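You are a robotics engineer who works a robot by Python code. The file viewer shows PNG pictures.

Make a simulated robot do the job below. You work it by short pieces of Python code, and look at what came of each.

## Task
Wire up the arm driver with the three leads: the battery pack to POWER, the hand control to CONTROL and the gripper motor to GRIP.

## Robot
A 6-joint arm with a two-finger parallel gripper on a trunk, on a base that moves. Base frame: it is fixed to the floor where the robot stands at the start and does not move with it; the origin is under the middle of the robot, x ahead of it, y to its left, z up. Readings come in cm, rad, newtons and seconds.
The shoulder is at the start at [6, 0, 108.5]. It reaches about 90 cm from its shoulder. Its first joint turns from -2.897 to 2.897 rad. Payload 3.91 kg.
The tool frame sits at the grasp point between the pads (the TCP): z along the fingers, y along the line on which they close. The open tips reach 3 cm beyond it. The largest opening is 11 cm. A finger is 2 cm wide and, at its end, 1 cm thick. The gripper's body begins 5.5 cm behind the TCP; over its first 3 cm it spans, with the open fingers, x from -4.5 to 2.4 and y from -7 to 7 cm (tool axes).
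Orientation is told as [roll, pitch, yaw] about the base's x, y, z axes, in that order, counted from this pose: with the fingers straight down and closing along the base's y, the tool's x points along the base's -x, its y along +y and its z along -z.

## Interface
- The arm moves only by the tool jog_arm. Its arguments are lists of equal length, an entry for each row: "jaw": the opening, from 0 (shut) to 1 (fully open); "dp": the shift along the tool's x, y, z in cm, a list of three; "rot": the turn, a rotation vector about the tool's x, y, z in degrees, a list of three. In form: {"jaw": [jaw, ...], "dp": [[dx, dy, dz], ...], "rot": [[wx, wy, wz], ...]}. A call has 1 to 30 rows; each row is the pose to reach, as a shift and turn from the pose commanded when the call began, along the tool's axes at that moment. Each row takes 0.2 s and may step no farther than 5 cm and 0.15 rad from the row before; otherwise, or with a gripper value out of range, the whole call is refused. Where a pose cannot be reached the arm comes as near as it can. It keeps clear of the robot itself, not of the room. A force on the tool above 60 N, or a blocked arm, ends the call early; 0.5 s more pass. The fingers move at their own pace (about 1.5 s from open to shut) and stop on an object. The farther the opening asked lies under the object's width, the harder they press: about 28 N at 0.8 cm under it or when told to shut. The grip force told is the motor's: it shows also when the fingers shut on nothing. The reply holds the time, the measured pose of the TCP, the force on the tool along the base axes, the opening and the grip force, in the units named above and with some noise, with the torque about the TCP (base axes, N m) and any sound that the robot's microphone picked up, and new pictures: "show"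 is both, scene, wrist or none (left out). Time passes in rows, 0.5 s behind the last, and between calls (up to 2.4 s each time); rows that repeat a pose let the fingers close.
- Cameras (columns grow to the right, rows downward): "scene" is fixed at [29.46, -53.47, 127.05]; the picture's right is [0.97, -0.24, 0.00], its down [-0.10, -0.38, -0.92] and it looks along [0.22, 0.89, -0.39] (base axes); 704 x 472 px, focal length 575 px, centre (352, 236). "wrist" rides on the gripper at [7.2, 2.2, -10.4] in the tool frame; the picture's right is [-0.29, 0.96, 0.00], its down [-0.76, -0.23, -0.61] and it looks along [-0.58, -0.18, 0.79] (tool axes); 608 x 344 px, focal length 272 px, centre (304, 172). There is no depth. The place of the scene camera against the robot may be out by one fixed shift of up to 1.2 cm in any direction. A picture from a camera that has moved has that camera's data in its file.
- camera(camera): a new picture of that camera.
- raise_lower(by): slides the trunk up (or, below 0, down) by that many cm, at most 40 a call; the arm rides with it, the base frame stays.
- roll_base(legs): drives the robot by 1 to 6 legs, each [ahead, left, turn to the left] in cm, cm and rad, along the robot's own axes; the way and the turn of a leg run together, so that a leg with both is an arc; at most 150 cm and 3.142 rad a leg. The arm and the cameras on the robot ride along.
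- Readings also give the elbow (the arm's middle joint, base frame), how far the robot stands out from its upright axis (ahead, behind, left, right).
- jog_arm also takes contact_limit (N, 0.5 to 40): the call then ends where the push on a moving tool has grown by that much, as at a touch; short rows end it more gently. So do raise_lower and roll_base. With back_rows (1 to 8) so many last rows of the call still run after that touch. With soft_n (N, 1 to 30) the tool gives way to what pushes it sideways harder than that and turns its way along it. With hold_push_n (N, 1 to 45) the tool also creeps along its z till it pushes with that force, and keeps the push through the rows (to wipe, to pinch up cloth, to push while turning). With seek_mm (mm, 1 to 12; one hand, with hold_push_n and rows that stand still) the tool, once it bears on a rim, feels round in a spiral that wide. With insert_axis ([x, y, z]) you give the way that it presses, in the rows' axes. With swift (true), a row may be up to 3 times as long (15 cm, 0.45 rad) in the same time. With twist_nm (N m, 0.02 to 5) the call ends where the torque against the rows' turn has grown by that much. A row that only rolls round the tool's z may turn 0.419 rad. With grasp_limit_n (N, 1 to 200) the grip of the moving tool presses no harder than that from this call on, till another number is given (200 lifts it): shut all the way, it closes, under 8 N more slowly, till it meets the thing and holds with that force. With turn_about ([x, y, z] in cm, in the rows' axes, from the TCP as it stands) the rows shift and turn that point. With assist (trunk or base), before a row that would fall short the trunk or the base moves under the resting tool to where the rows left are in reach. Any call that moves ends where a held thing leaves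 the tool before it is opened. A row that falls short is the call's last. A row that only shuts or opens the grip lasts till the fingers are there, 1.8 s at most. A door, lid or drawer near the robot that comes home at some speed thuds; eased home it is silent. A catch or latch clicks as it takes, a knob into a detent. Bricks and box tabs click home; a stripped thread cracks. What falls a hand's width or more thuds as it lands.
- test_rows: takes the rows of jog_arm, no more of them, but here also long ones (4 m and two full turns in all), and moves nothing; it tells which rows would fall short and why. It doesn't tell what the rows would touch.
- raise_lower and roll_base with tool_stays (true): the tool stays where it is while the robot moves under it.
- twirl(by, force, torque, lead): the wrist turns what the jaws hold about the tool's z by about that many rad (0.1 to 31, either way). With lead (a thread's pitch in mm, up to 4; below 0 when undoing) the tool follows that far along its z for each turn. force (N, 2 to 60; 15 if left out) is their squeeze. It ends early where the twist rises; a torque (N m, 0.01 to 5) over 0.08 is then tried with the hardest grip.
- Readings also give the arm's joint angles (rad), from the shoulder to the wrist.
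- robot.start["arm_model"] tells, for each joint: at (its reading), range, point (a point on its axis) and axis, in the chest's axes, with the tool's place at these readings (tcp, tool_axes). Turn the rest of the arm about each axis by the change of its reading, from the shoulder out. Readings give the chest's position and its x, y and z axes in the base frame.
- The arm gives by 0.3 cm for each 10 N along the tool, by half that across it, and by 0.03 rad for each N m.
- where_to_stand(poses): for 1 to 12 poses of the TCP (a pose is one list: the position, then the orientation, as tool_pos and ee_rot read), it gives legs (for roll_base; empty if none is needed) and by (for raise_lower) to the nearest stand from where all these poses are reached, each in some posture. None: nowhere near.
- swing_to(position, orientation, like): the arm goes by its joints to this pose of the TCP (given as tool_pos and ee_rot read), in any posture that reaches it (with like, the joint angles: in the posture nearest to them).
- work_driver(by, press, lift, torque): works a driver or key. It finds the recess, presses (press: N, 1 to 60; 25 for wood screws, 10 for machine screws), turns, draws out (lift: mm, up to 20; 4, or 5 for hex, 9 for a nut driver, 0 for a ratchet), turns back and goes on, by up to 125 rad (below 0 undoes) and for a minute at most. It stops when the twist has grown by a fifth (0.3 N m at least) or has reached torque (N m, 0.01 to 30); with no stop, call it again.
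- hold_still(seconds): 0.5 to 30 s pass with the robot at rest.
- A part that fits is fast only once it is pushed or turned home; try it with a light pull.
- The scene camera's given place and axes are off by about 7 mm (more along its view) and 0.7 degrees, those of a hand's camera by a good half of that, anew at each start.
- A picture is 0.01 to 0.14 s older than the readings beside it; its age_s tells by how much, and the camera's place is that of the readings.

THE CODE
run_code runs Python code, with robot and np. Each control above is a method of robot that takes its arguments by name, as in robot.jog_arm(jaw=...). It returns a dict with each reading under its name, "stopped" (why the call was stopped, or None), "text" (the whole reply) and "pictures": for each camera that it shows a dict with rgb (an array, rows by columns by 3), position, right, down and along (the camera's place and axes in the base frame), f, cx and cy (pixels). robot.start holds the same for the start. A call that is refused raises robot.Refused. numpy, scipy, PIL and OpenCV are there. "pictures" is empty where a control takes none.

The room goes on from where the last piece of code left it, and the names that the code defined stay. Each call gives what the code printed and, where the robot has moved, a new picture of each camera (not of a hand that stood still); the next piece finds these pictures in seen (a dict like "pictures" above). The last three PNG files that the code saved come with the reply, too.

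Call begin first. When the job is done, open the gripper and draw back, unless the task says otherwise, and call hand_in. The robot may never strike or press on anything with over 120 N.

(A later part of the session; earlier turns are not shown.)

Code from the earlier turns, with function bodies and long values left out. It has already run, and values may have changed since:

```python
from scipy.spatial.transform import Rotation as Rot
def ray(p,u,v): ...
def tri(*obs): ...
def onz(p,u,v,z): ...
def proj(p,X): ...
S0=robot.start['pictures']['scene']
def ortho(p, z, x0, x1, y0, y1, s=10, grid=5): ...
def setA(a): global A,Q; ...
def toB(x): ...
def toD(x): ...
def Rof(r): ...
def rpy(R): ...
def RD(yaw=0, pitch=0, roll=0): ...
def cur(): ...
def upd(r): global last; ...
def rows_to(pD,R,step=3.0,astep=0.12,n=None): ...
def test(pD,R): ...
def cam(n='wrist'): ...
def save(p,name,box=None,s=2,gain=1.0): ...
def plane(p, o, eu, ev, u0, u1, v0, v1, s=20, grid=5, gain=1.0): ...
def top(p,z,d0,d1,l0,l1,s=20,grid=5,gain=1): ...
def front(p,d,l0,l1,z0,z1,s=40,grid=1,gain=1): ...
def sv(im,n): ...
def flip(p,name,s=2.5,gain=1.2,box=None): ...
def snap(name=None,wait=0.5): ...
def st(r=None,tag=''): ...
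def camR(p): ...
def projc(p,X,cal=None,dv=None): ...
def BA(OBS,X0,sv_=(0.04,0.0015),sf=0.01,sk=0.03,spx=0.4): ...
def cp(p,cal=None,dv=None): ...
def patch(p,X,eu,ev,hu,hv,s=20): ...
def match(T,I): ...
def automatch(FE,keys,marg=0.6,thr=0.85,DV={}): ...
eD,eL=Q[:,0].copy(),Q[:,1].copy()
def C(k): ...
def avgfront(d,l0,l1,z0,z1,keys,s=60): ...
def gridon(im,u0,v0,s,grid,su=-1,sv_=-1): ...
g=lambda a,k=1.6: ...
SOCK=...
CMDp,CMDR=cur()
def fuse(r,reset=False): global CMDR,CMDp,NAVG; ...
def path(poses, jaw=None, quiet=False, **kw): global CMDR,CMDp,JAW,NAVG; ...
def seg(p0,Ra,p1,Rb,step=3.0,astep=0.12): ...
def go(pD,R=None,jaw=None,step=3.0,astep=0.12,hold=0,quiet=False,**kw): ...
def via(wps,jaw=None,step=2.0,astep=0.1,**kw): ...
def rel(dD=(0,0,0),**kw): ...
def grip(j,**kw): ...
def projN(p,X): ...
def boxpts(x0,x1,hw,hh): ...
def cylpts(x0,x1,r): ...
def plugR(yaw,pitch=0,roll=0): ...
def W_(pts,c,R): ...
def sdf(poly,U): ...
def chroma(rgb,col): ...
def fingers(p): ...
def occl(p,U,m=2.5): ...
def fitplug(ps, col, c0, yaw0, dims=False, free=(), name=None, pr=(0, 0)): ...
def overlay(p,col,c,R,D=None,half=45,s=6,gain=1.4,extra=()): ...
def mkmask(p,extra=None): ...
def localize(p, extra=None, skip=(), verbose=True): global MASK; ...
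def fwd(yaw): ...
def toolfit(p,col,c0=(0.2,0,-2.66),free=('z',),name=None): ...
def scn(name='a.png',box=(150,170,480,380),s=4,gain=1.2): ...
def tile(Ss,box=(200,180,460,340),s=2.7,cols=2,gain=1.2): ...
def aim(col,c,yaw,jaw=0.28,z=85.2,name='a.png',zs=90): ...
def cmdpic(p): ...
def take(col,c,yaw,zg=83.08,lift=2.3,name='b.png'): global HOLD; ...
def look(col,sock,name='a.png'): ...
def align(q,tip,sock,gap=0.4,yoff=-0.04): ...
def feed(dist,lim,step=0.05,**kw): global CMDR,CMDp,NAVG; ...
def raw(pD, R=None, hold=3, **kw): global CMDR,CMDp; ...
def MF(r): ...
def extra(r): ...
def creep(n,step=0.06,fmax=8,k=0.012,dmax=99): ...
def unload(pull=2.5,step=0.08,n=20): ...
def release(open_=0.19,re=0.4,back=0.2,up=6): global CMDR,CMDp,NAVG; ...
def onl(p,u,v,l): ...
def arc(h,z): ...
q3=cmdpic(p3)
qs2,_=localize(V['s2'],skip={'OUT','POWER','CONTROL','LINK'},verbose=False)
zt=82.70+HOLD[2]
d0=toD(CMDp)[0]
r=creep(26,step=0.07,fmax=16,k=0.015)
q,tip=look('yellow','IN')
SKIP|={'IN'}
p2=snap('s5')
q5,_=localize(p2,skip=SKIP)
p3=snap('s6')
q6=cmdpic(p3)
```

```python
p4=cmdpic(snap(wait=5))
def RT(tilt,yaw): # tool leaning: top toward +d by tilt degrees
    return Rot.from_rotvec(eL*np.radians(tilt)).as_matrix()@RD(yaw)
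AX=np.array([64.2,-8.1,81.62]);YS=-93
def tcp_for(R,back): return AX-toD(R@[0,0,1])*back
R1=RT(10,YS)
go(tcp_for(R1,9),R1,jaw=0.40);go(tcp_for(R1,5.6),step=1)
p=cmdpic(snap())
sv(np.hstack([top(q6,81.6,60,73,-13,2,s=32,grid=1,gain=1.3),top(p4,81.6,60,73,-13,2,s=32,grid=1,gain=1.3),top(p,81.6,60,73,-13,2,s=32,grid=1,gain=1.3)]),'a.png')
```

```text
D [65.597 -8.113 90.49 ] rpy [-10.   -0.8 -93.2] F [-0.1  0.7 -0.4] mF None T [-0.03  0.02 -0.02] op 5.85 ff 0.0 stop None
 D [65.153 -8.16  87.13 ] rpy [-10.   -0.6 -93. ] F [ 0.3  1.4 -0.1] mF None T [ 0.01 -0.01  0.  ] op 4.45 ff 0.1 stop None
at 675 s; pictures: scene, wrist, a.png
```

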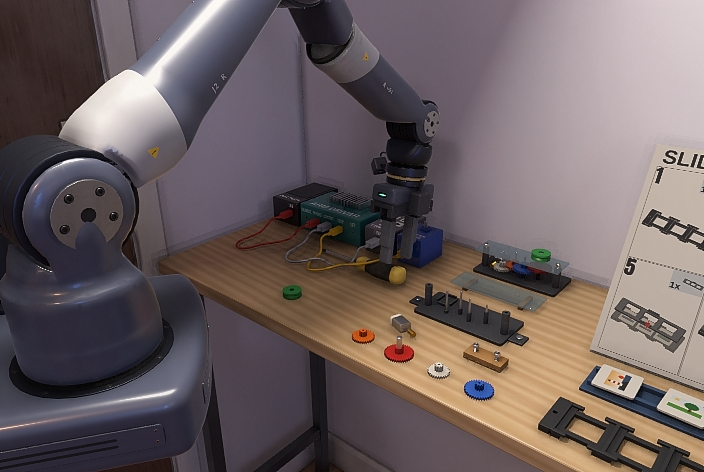

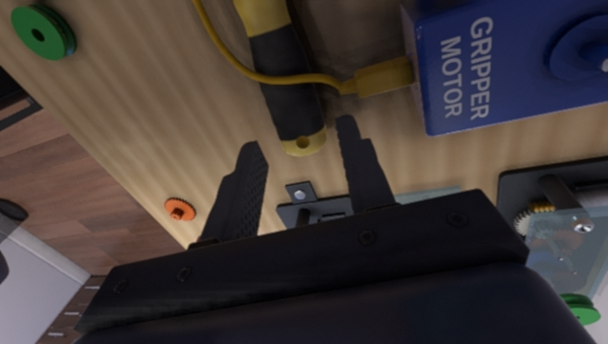

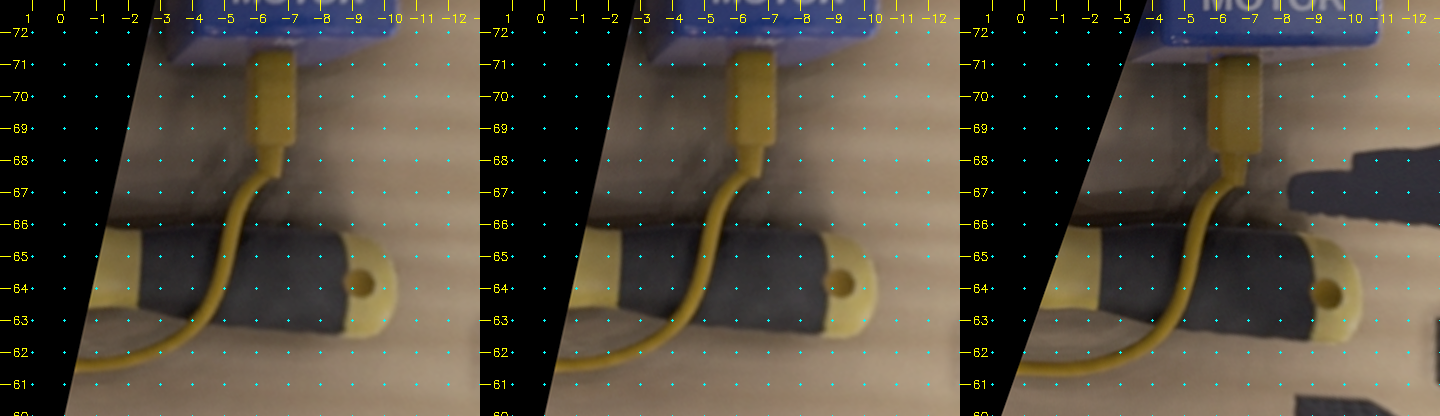

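```python
AX=np.array([64.12,-8.15,81.62])
go(tcp_for(R1,5.0),quiet=True)
r=go(tcp_for(R1,2.3),step=0.2,contact_limit=3);assert not r['stopped']
grip(0.0,grasp_limit_n=14);st(upd(robot.hold_still(seconds=0.5)))
a=np.array([0.055,1,-0.07]);a/=np.linalg.norm(a)
P0=toD(CMDp);Ra=CMDR.copy();ps=[]
for t in np.linspace(0,1,15)[1:]:
    rr=Rot.from_rotvec(a*np.radians(-20*t)).as_matrix()
    ps.append((AX+rr@(P0-AX)+[0,0,0.08*min(1,3*t)],Q@rr@Q.T@Ra))
r=path(ps,contact_limit=6)
r=rel((0,0,-0.1),step=0.03,contact_limit=2.5)
grip(0.37,grasp_limit_n=200);st(upd(robot.hold_still(seconds=1)))
r=go(toD(CMDp-CMDR@[0,0,4.0]),step=0.4,contact_limit=4)
go([66,-8,92],RD(-85,0),jaw=1.0,hold=2);q7=cmdpic(snap(wait=3))
sv(np.hstack([top(x,81.6,60,73,-13,2,s=32,grid=1,gain=1.3) for x in (q3,q6,q7)]),'a.png')
```

```text
D [64.46  -8.109 83.85 ] rpy [-10.   -0.7 -93. ] F [-0.   0.1 -1. ] mF None T [ 0.01  0.02 -0.02] op 4.45 ff 0.1 stop None
 D [64.448 -8.161 83.83 ] rpy [-10.3  -0.6 -93. ] F [-0.2 -0.7  0.4] mF [-0.1  0.1 -0.1] T [ 0.01 -0.03  0.04] op 3.15 ff 13.0 stop None
 D [64.459 -8.145 83.82 ] rpy [-10.1  -0.8 -92.8] F [ 0.6 -1.2  0.4] mF [-0.4 -0.6  0.3] T [-0.    0.01  0.  ] op 3.15 ff 12.3 stop None
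 D [63.713 -8.19  83.89 ] rpy [ 10.1  -1.  -92. ] F [-0.7  0.8 -0.3] mF None T [-0.04  0.03  0.01] op 3.15 ff 13.0 stop None
 D [63.763 -8.152 83.78 ] rpy [ 10.   -0.9 -91.8] F [-0.7 -1.1  0.9] mF None T [-0.04  0.03  0.05] op 3.15 ff 12.3 stop stopped in row 4: the force on the tool changed by as much as was asked; the commanded pose now lies on the row's line, as far along as the tool got
    ["stopped in row 4: the force on the tool changed by as much as was asked; the commanded pose now lies on the row's line, as far along as the tool got"]
 D [63.733 -8.107 83.79 ] rpy [  9.9  -0.9 -91.8] F [-0.3  0.3  0.2] mF [-0.4 -0.1  0.6] T [ 0.02 -0.02 -0.01] op 4.05 ff 0.1 stop None
 D [63.733 -8.107 83.79 ] rpy [  9.9  -0.9 -91.8] F [ 0.  -0.1 -0.1] mF [-0.3  0.3  0. ] T [0.02 0.02 0.01] op 4.05 ff 0.1 stop None
 D [63.149 -8.021 87.83 ] rpy [  9.9  -0.9 -91.8] F [-0.5  1.  -0.1] mF None T [ 0.01 -0.02  0.03] op 4.05 ff 0.1 stop None
 D [65.945 -8.013 92.1  ] rpy [  0.2   0.1 -84.7] F [-0.2 -0.3  0. ] mF [-0.   0.4  0.2] T [-0.01 -0.01 -0.02] op 10.99 ff 0.1 stop None
at 694 s; pictures: scene, wrist, a.png
```

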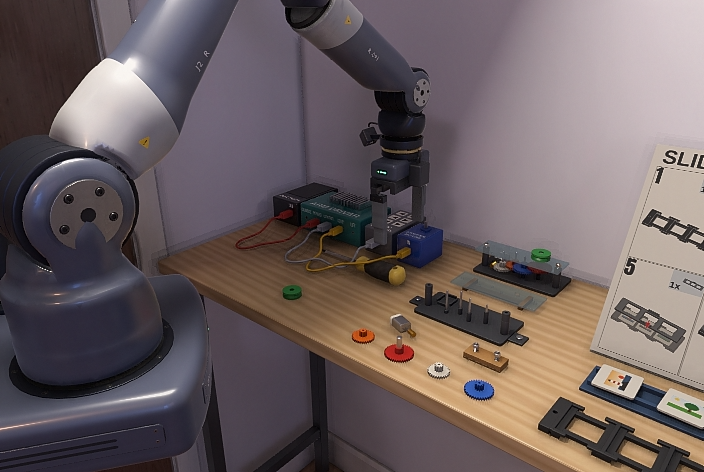

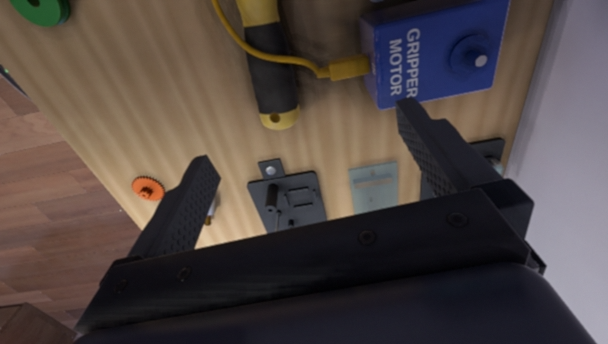

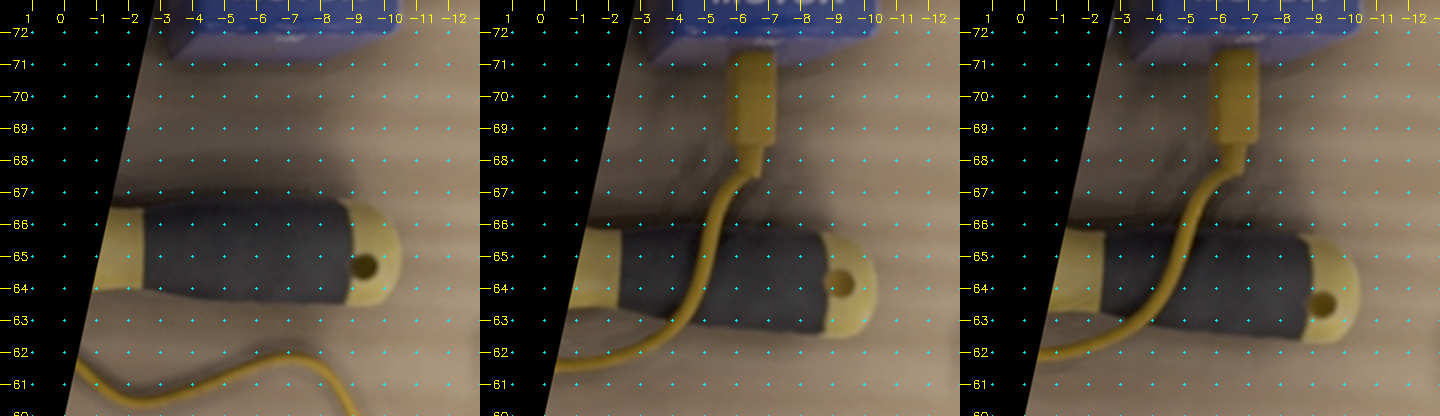

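```python
go([56.5,-12.5,92],RD(-88));pm=cmdpic(snap())
go([53.1,-17.6,91],RD(-110),jaw=0.30,hold=3);go([53.1,-17.6,86.3],step=1);pm2=cmdpic(snap())
sv(np.hstack([top(x,81.5,49,58,-23,-12,s=44,grid=1,gain=1.1) for x in (C('n'),pm,pm2)]),'a.png')
```

```text
D [ 56.383 -12.447  91.98 ] rpy [  0.1  -0.2 -87.9] F [-0.3 -0.5  0.5] mF None T [ 0.03  0.01 -0.03] op 10.99 ff 0.0 stop None
 D [ 53.016 -17.56   90.83 ] rpy [  -0.1    0.3 -110.1] F [ 0.1 -0.3  0.4] mF [ 0.  -0.1  0.3] T [0.01 0.   0.02] op 3.27 ff 0.1 stop None
 D [ 53.095 -17.674  86.3  ] rpy [  -0.1    0.3 -110.1] F [0.1 0.4 1.1] mF None T [ 0.02 -0.    0.04] op 3.27 ff 0.1 stop None
at 699 s; pictures: scene, wrist, a.png
```

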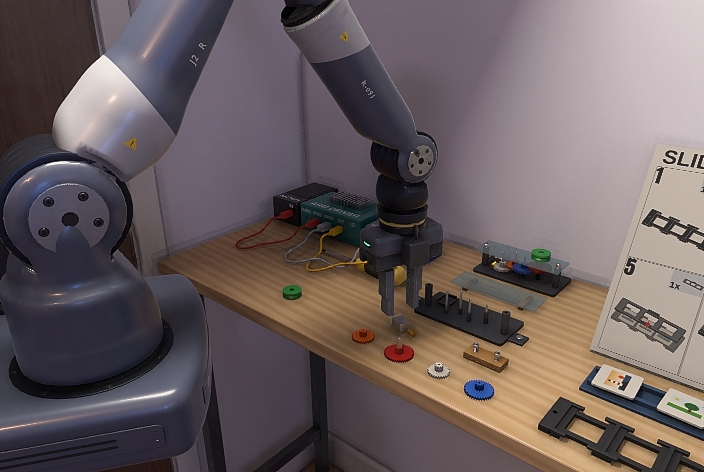

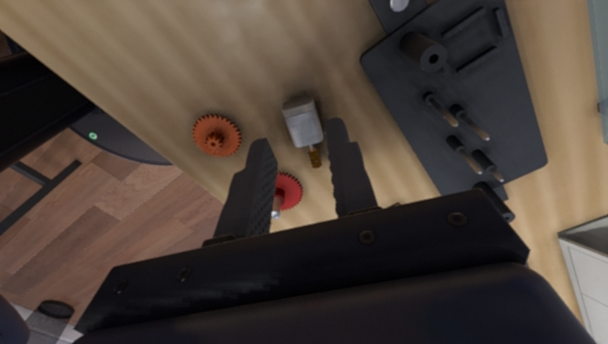

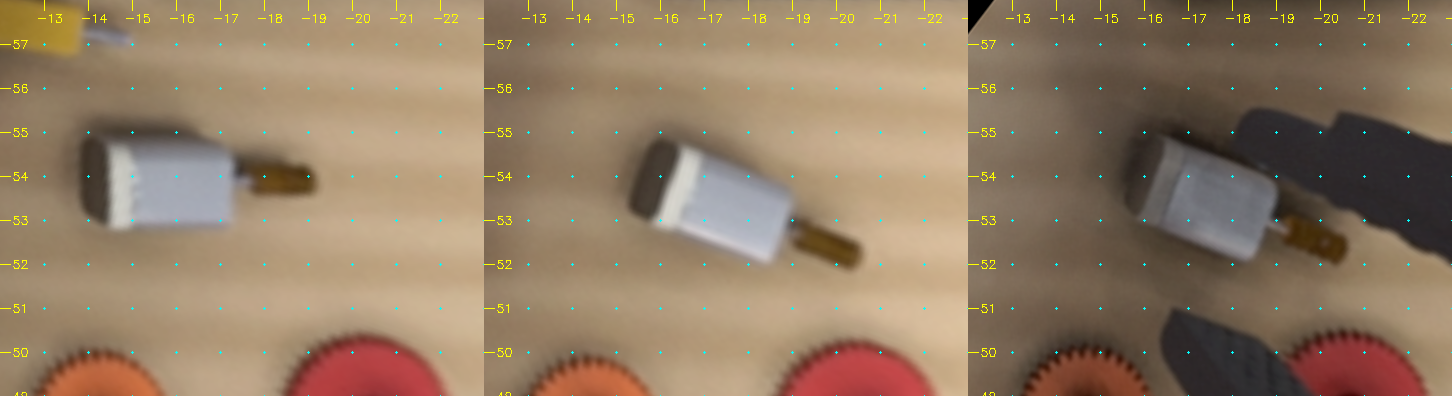

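```python
go([53.45,-17.45,86.3],RD(-109),quiet=True)
r=go([53.45,-17.45,83.3],step=0.2,contact_limit=3);assert not r['stopped']
grip(0.0,grasp_limit_n=12);st(upd(robot.hold_still(seconds=0.5)))
rel((0,0,0.3),step=0.1)
go([53.75,-16.0,83.6],RD(-90),step=0.2,astep=0.05)
r=go([53.75,-16.0,83.28],step=0.04,contact_limit=2.5)
grip(0.28,grasp_limit_n=200);st(upd(robot.hold_still(seconds=0.5)))
rel((0,0,5),step=0.7)
go([56.5,-12.5,92],RD(-88),jaw=1.0,hold=3);pm3=cmdpic(snap())
sv(np.hstack([top(x,81.5,46,58,-24,-11,s=44,grid=1,gain=1.1) for x in (C('n'),pm3)]),'a.png')
```

```text
D [ 53.347 -17.52   83.37 ] rpy [  -0.1    0.2 -109.1] F [ 0.2 -0.  -0.4] mF None T [ 0.   -0.01  0.02] op 3.27 ff 0.0 stop None
 D [ 53.393 -17.418  83.28 ] rpy [   0.1    0.  -109. ] F [0.4 1.6 1.3] mF [-0.1 -0.2  0.2] T [ 0.05 -0.02 -0.02] op 1.99 ff 10.9 stop None
 D [ 53.395 -17.432  83.28 ] rpy [   0.1    0.  -109. ] F [0.2 0.3 1.3] mF [-0.1  1.2  1.3] T [0.07 0.01 0.  ] op 1.98 ff 10.8 stop None
 D [ 53.509 -17.461  83.62 ] rpy [   0.1   -0.1 -109. ] F [ 0.4 -1.6 -1.2] mF None T [0.01 0.02 0.02] op 1.98 ff 10.8 stop None
 D [ 53.719 -16.077  83.49 ] rpy [  0.1  -0.1 -89.9] F [ 0.8  0.1 -0.6] mF None T [-0.01  0.01  0.01] op 1.98 ff 10.7 stop None
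 D [ 53.741 -16.08   83.36 ] rpy [ -0.1  -0.1 -90. ] F [ 0.5  0.  -0.3] mF None T [-0.01  0.01 -0.02] op 1.98 ff 10.5 stop stopped in row 8: the force on the tool changed by as much as was asked; the commanded pose now lies on the row's line, as far along as the tool got
    ["stopped in row 8: the force on the tool changed by as much as was asked; the commanded pose now lies on the row's line, as far along as the tool got"]
 D [ 53.7   -16.088  83.33 ] rpy [ -0.2  -0.1 -90. ] F [ 0.3 -0.3  0.2] mF [ 0.1 -0.2 -0.2] T [0.03 0.02 0.03] op 3.07 ff 0.0 stop None
 D [ 53.708 -16.094  83.33 ] rpy [ -0.2  -0.1 -90. ] F [-0.2 -0.1 -0.3] mF [0.1 0.1 0.5] T [0.   0.   0.01] op 3.07 ff 0.1 stop None
 D [ 53.672 -16.093  88.57 ] rpy [ -0.2  -0.1 -90. ] F [-0.7  0.   1. ] mF None T [-0.02 -0.01  0.04] op 3.07 ff 0.0 stop None
 D [ 56.538 -12.469  91.96 ] rpy [ -0.   -0.1 -87.8] F [-0.1 -0.4  0.4] mF [0.2 0.1 0.3] T [ 0.01 -0.03 -0.04] op 11.01 ff 0.0 stop None
at 715 s; pictures: scene, wrist, a.png
```

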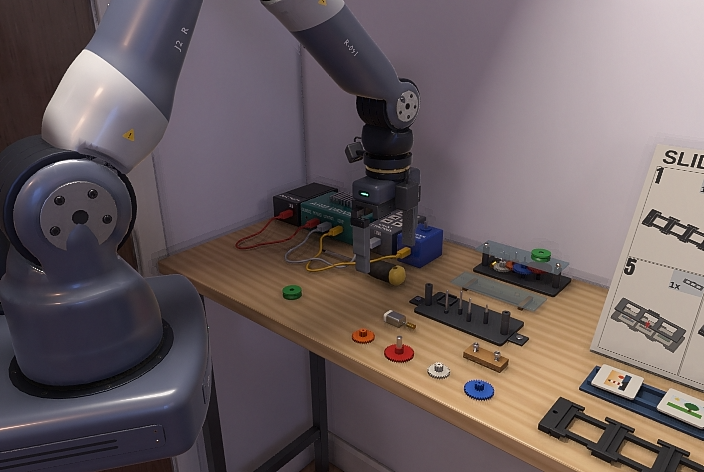

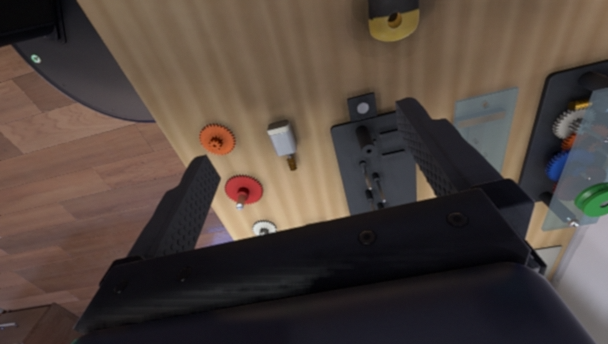

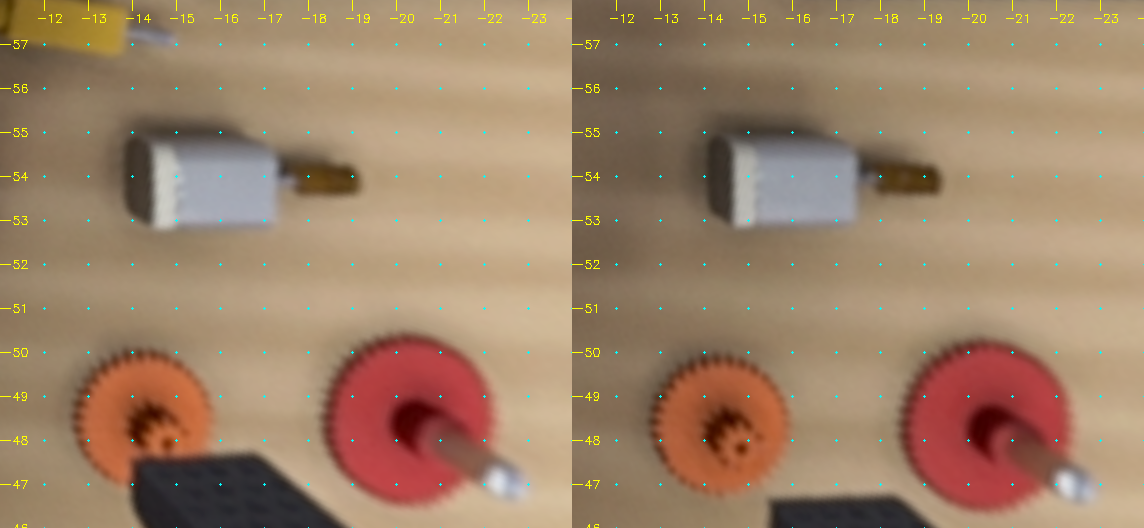

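```python
go([68,-2,95],RD(-88),quiet=True);go([68,-2,93],hold=2);f1=cmdpic(snap())
go([68,13,94],RD(-88),hold=2);f2=cmdpic(snap())
via([([66,10,98],RD(0)),([72,19,96],RD(88))],step=2,astep=0.12);go([72.5,20,94],hold=2);f3=cmdpic(snap())
sv(np.vstack([top(f1,83.1,66,73,-10,6,s=70,grid=1,gain=1.6),top(f2,83.1,66,73,4,20,s=70,grid=1,gain=1.6),top(f3,83.1,66,73,12,28,s=70,grid=1,gain=1.8)]),'a.png')
```

```text
D [68.006 -1.906 92.98 ] rpy [ -0.   -0.1 -87.8] F [-0.2 -0.3  0. ] mF [ 0.  -0.  -0.5] T [-0.01 -0.01 -0.04] op 11.01 ff 0.0 stop None
 D [68.072 13.166 93.98 ] rpy [  0.2   0.1 -88.3] F [-0.1  0.3 -0.6] mF [0.3 0.5 0.1] T [-0.01 -0.01 -0.01] op 11.01 ff 0.0 stop None
 D [72.119 19.109 96.02 ] rpy [ 0.1 -0.3 87.8] F [-0.4 -0.6  0.7] mF None T [ 0.02 -0.   -0.01] op 11.01 ff 0.0 stop None
 D [72.522 19.96  94.13 ] rpy [ 0.1 -0.3 87.7] F [ 0.4 -0.3  0.3] mF [0.5 0.2 0.4] T [-0.01  0.03 -0.02] op 11.01 ff 0.1 stop None
at 727 s; pictures: scene, wrist, a.png
```

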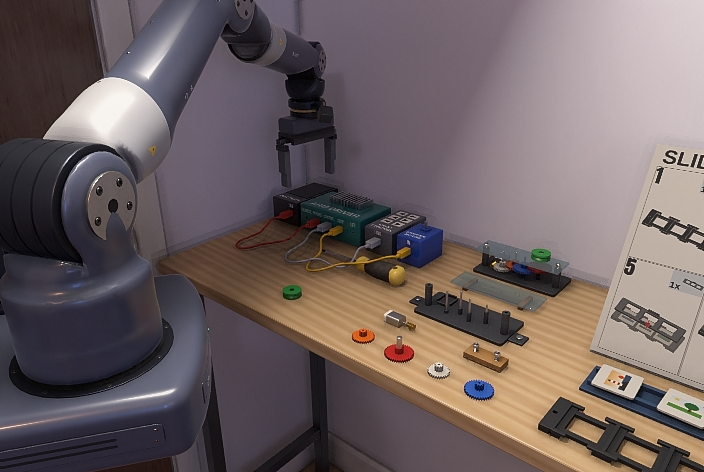

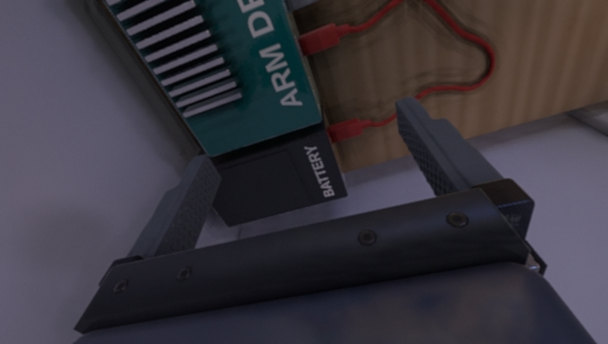

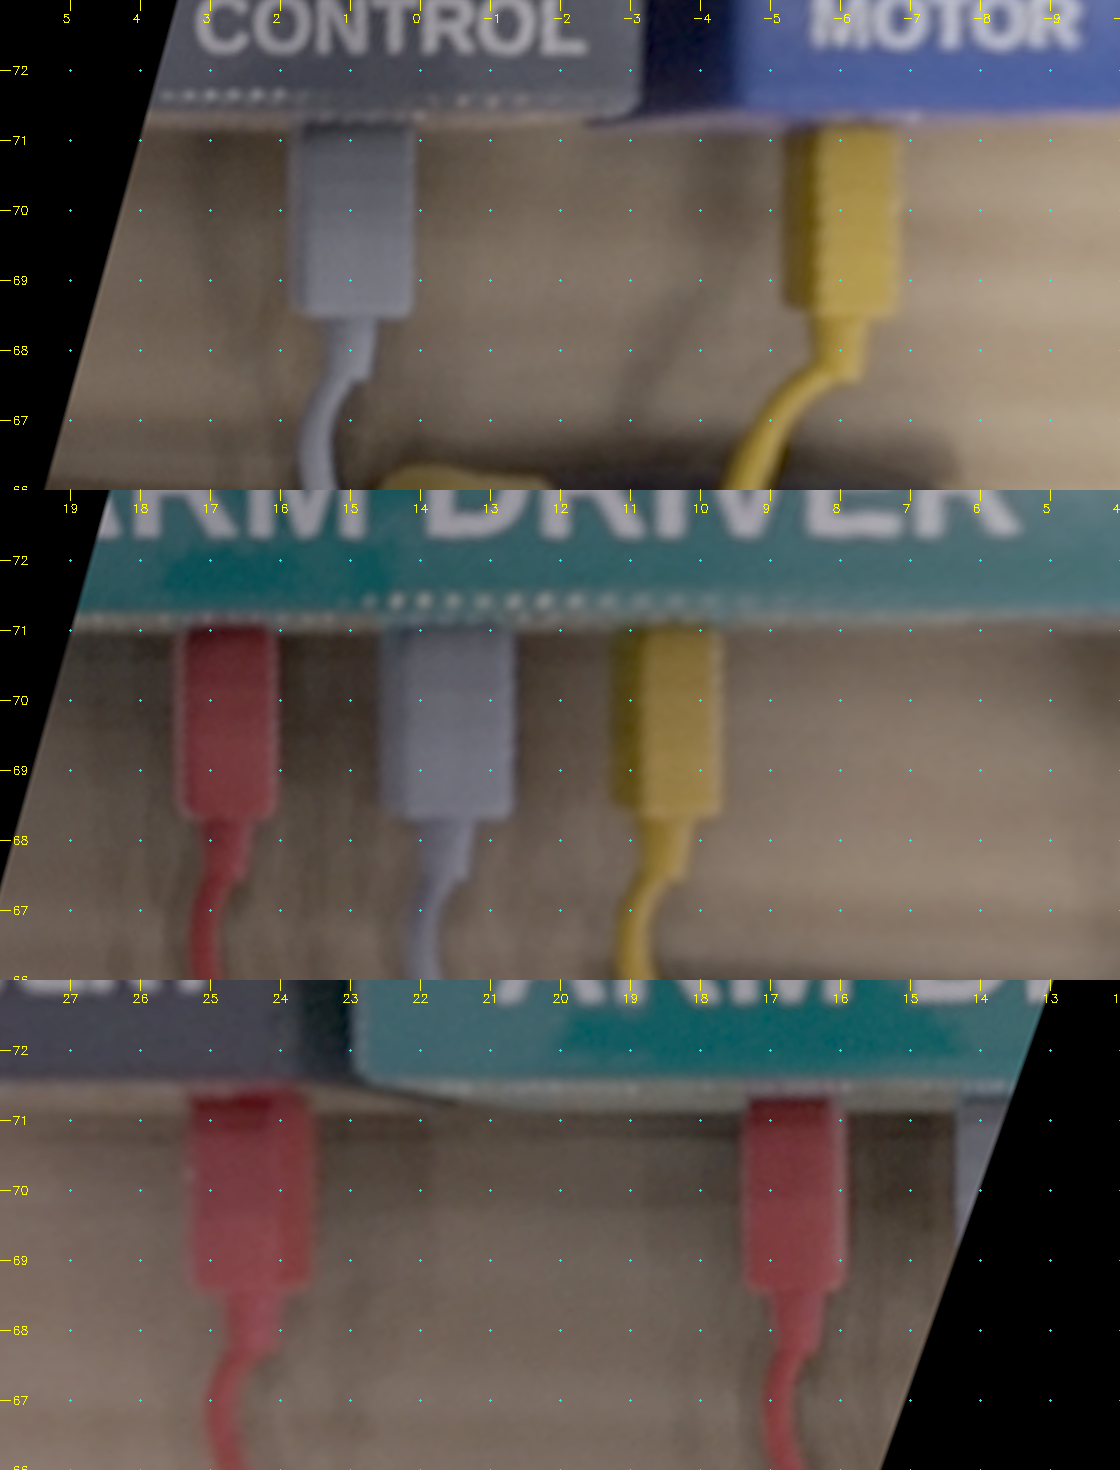

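```python
via([([68,14,100],RD(60)),([60,8,98],RD(0,-10))],step=2,astep=0.12,jaw=1.0);pf=snap()
flip(pf,'b.png',s=2.2,gain=1.5)
via([([52,-2,108],RD(0)),([45,-12,115],RD(-15))],step=2.5)
st(upd(robot.hold_still(seconds=5)))
SF=cam('scene')
sv(tile([S0,SF],box=(200,160,704,472),s=2.2,cols=1),'a.png')
```

```text
D [60.01   8.053 97.95 ] rpy [  0.1 -10.1  -0.1] F [0.1 0.7 0.7] mF None T [ 0.01 -0.03  0.  ] op 11.01 ff 0.1 stop None
 D [ 45.016 -12.039 114.92 ] rpy [  0.1  -0.1 -14.8] F [-0.3 -0.5 -0.5] mF None T [ 0.01 -0.01 -0.03] op 11.01 ff 0.0 stop None
 D [ 45.011 -12.047 114.92 ] rpy [  0.1  -0.1 -14.8] F [0.9 0.3 0.1] mF [ 0. -0. -0.] T [-0.02  0.01  0.02] op 11.01 ff 0.0 stop None
at 739 s; pictures: scene, wrist, b.png, a.png
```

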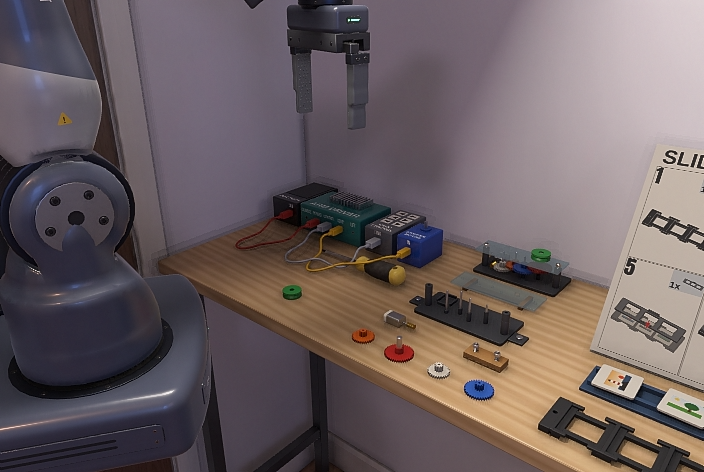

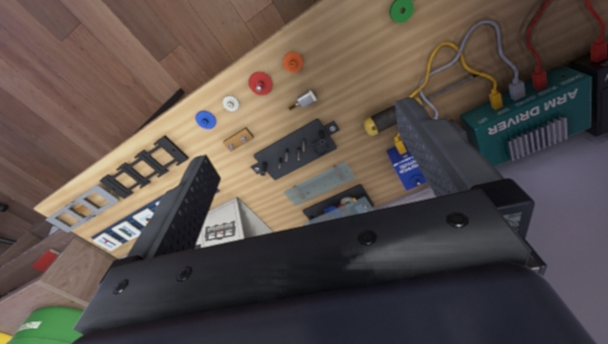

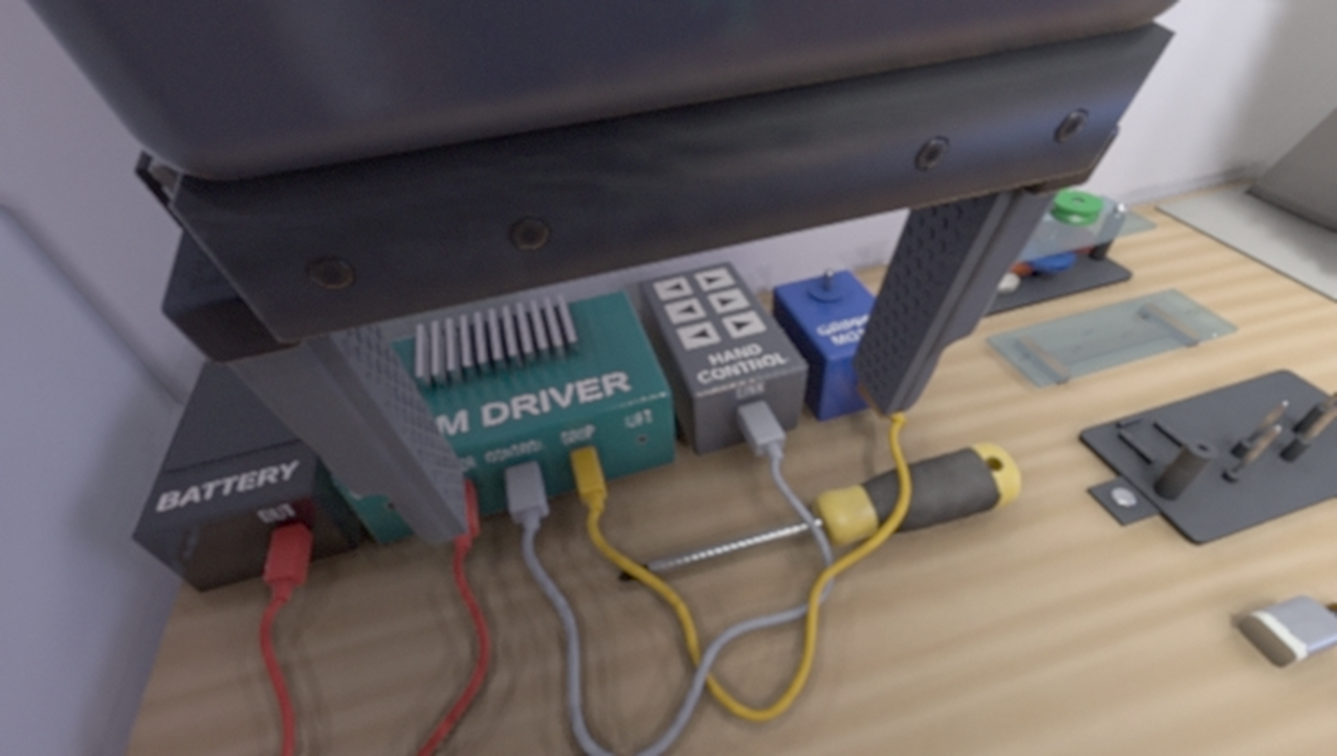

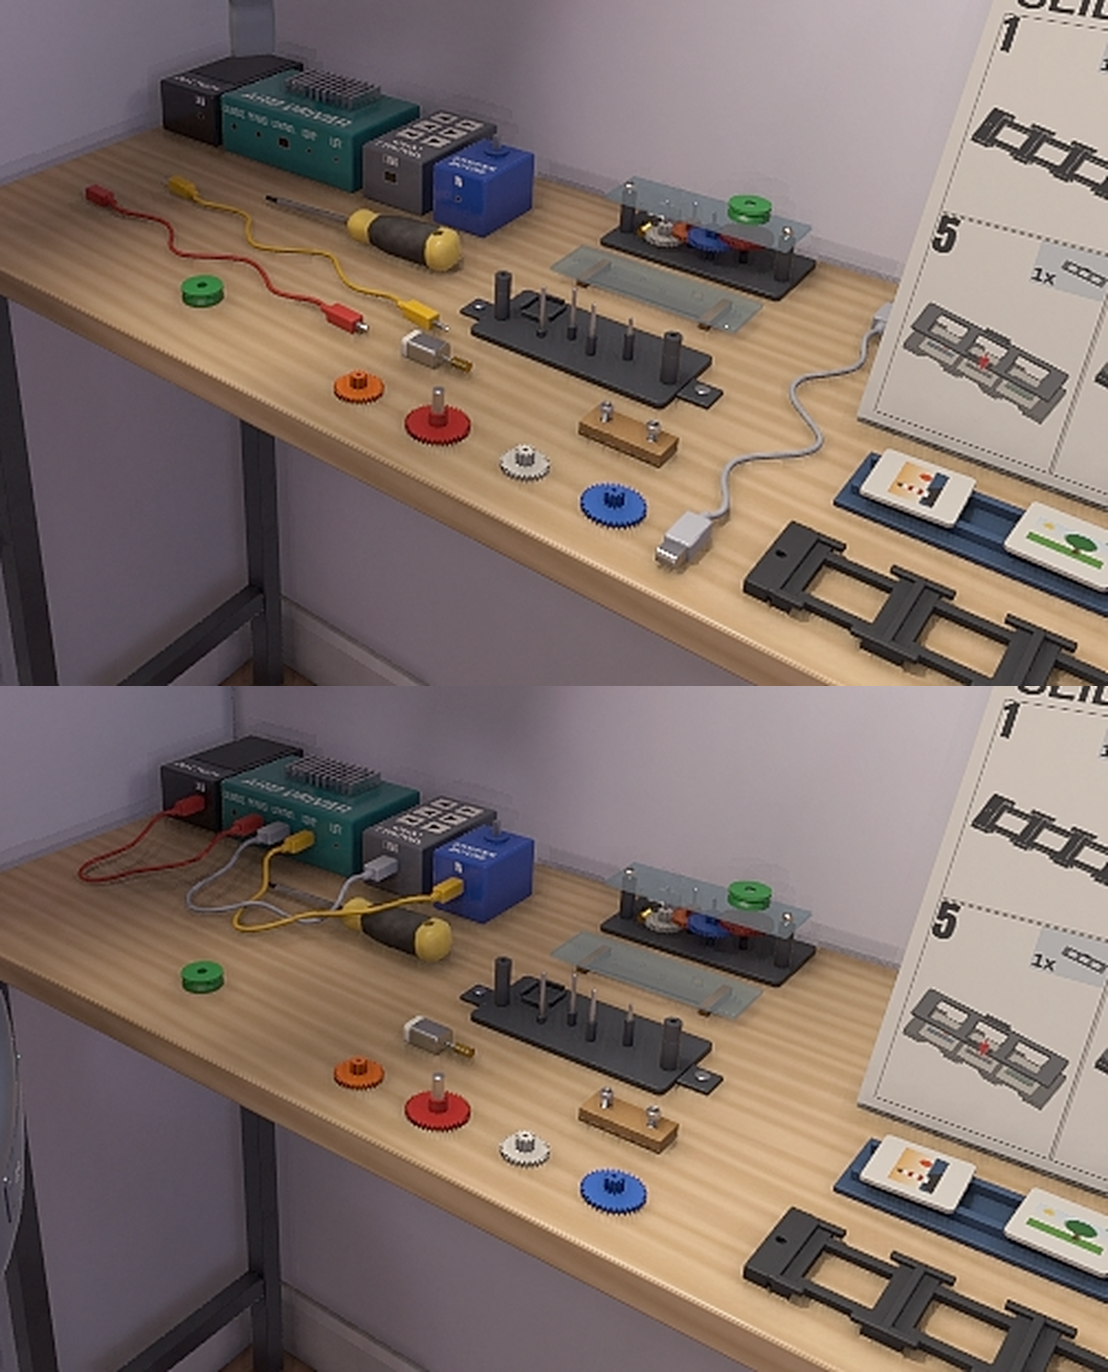

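Request:
hand_in()

```text
Handed in.
```

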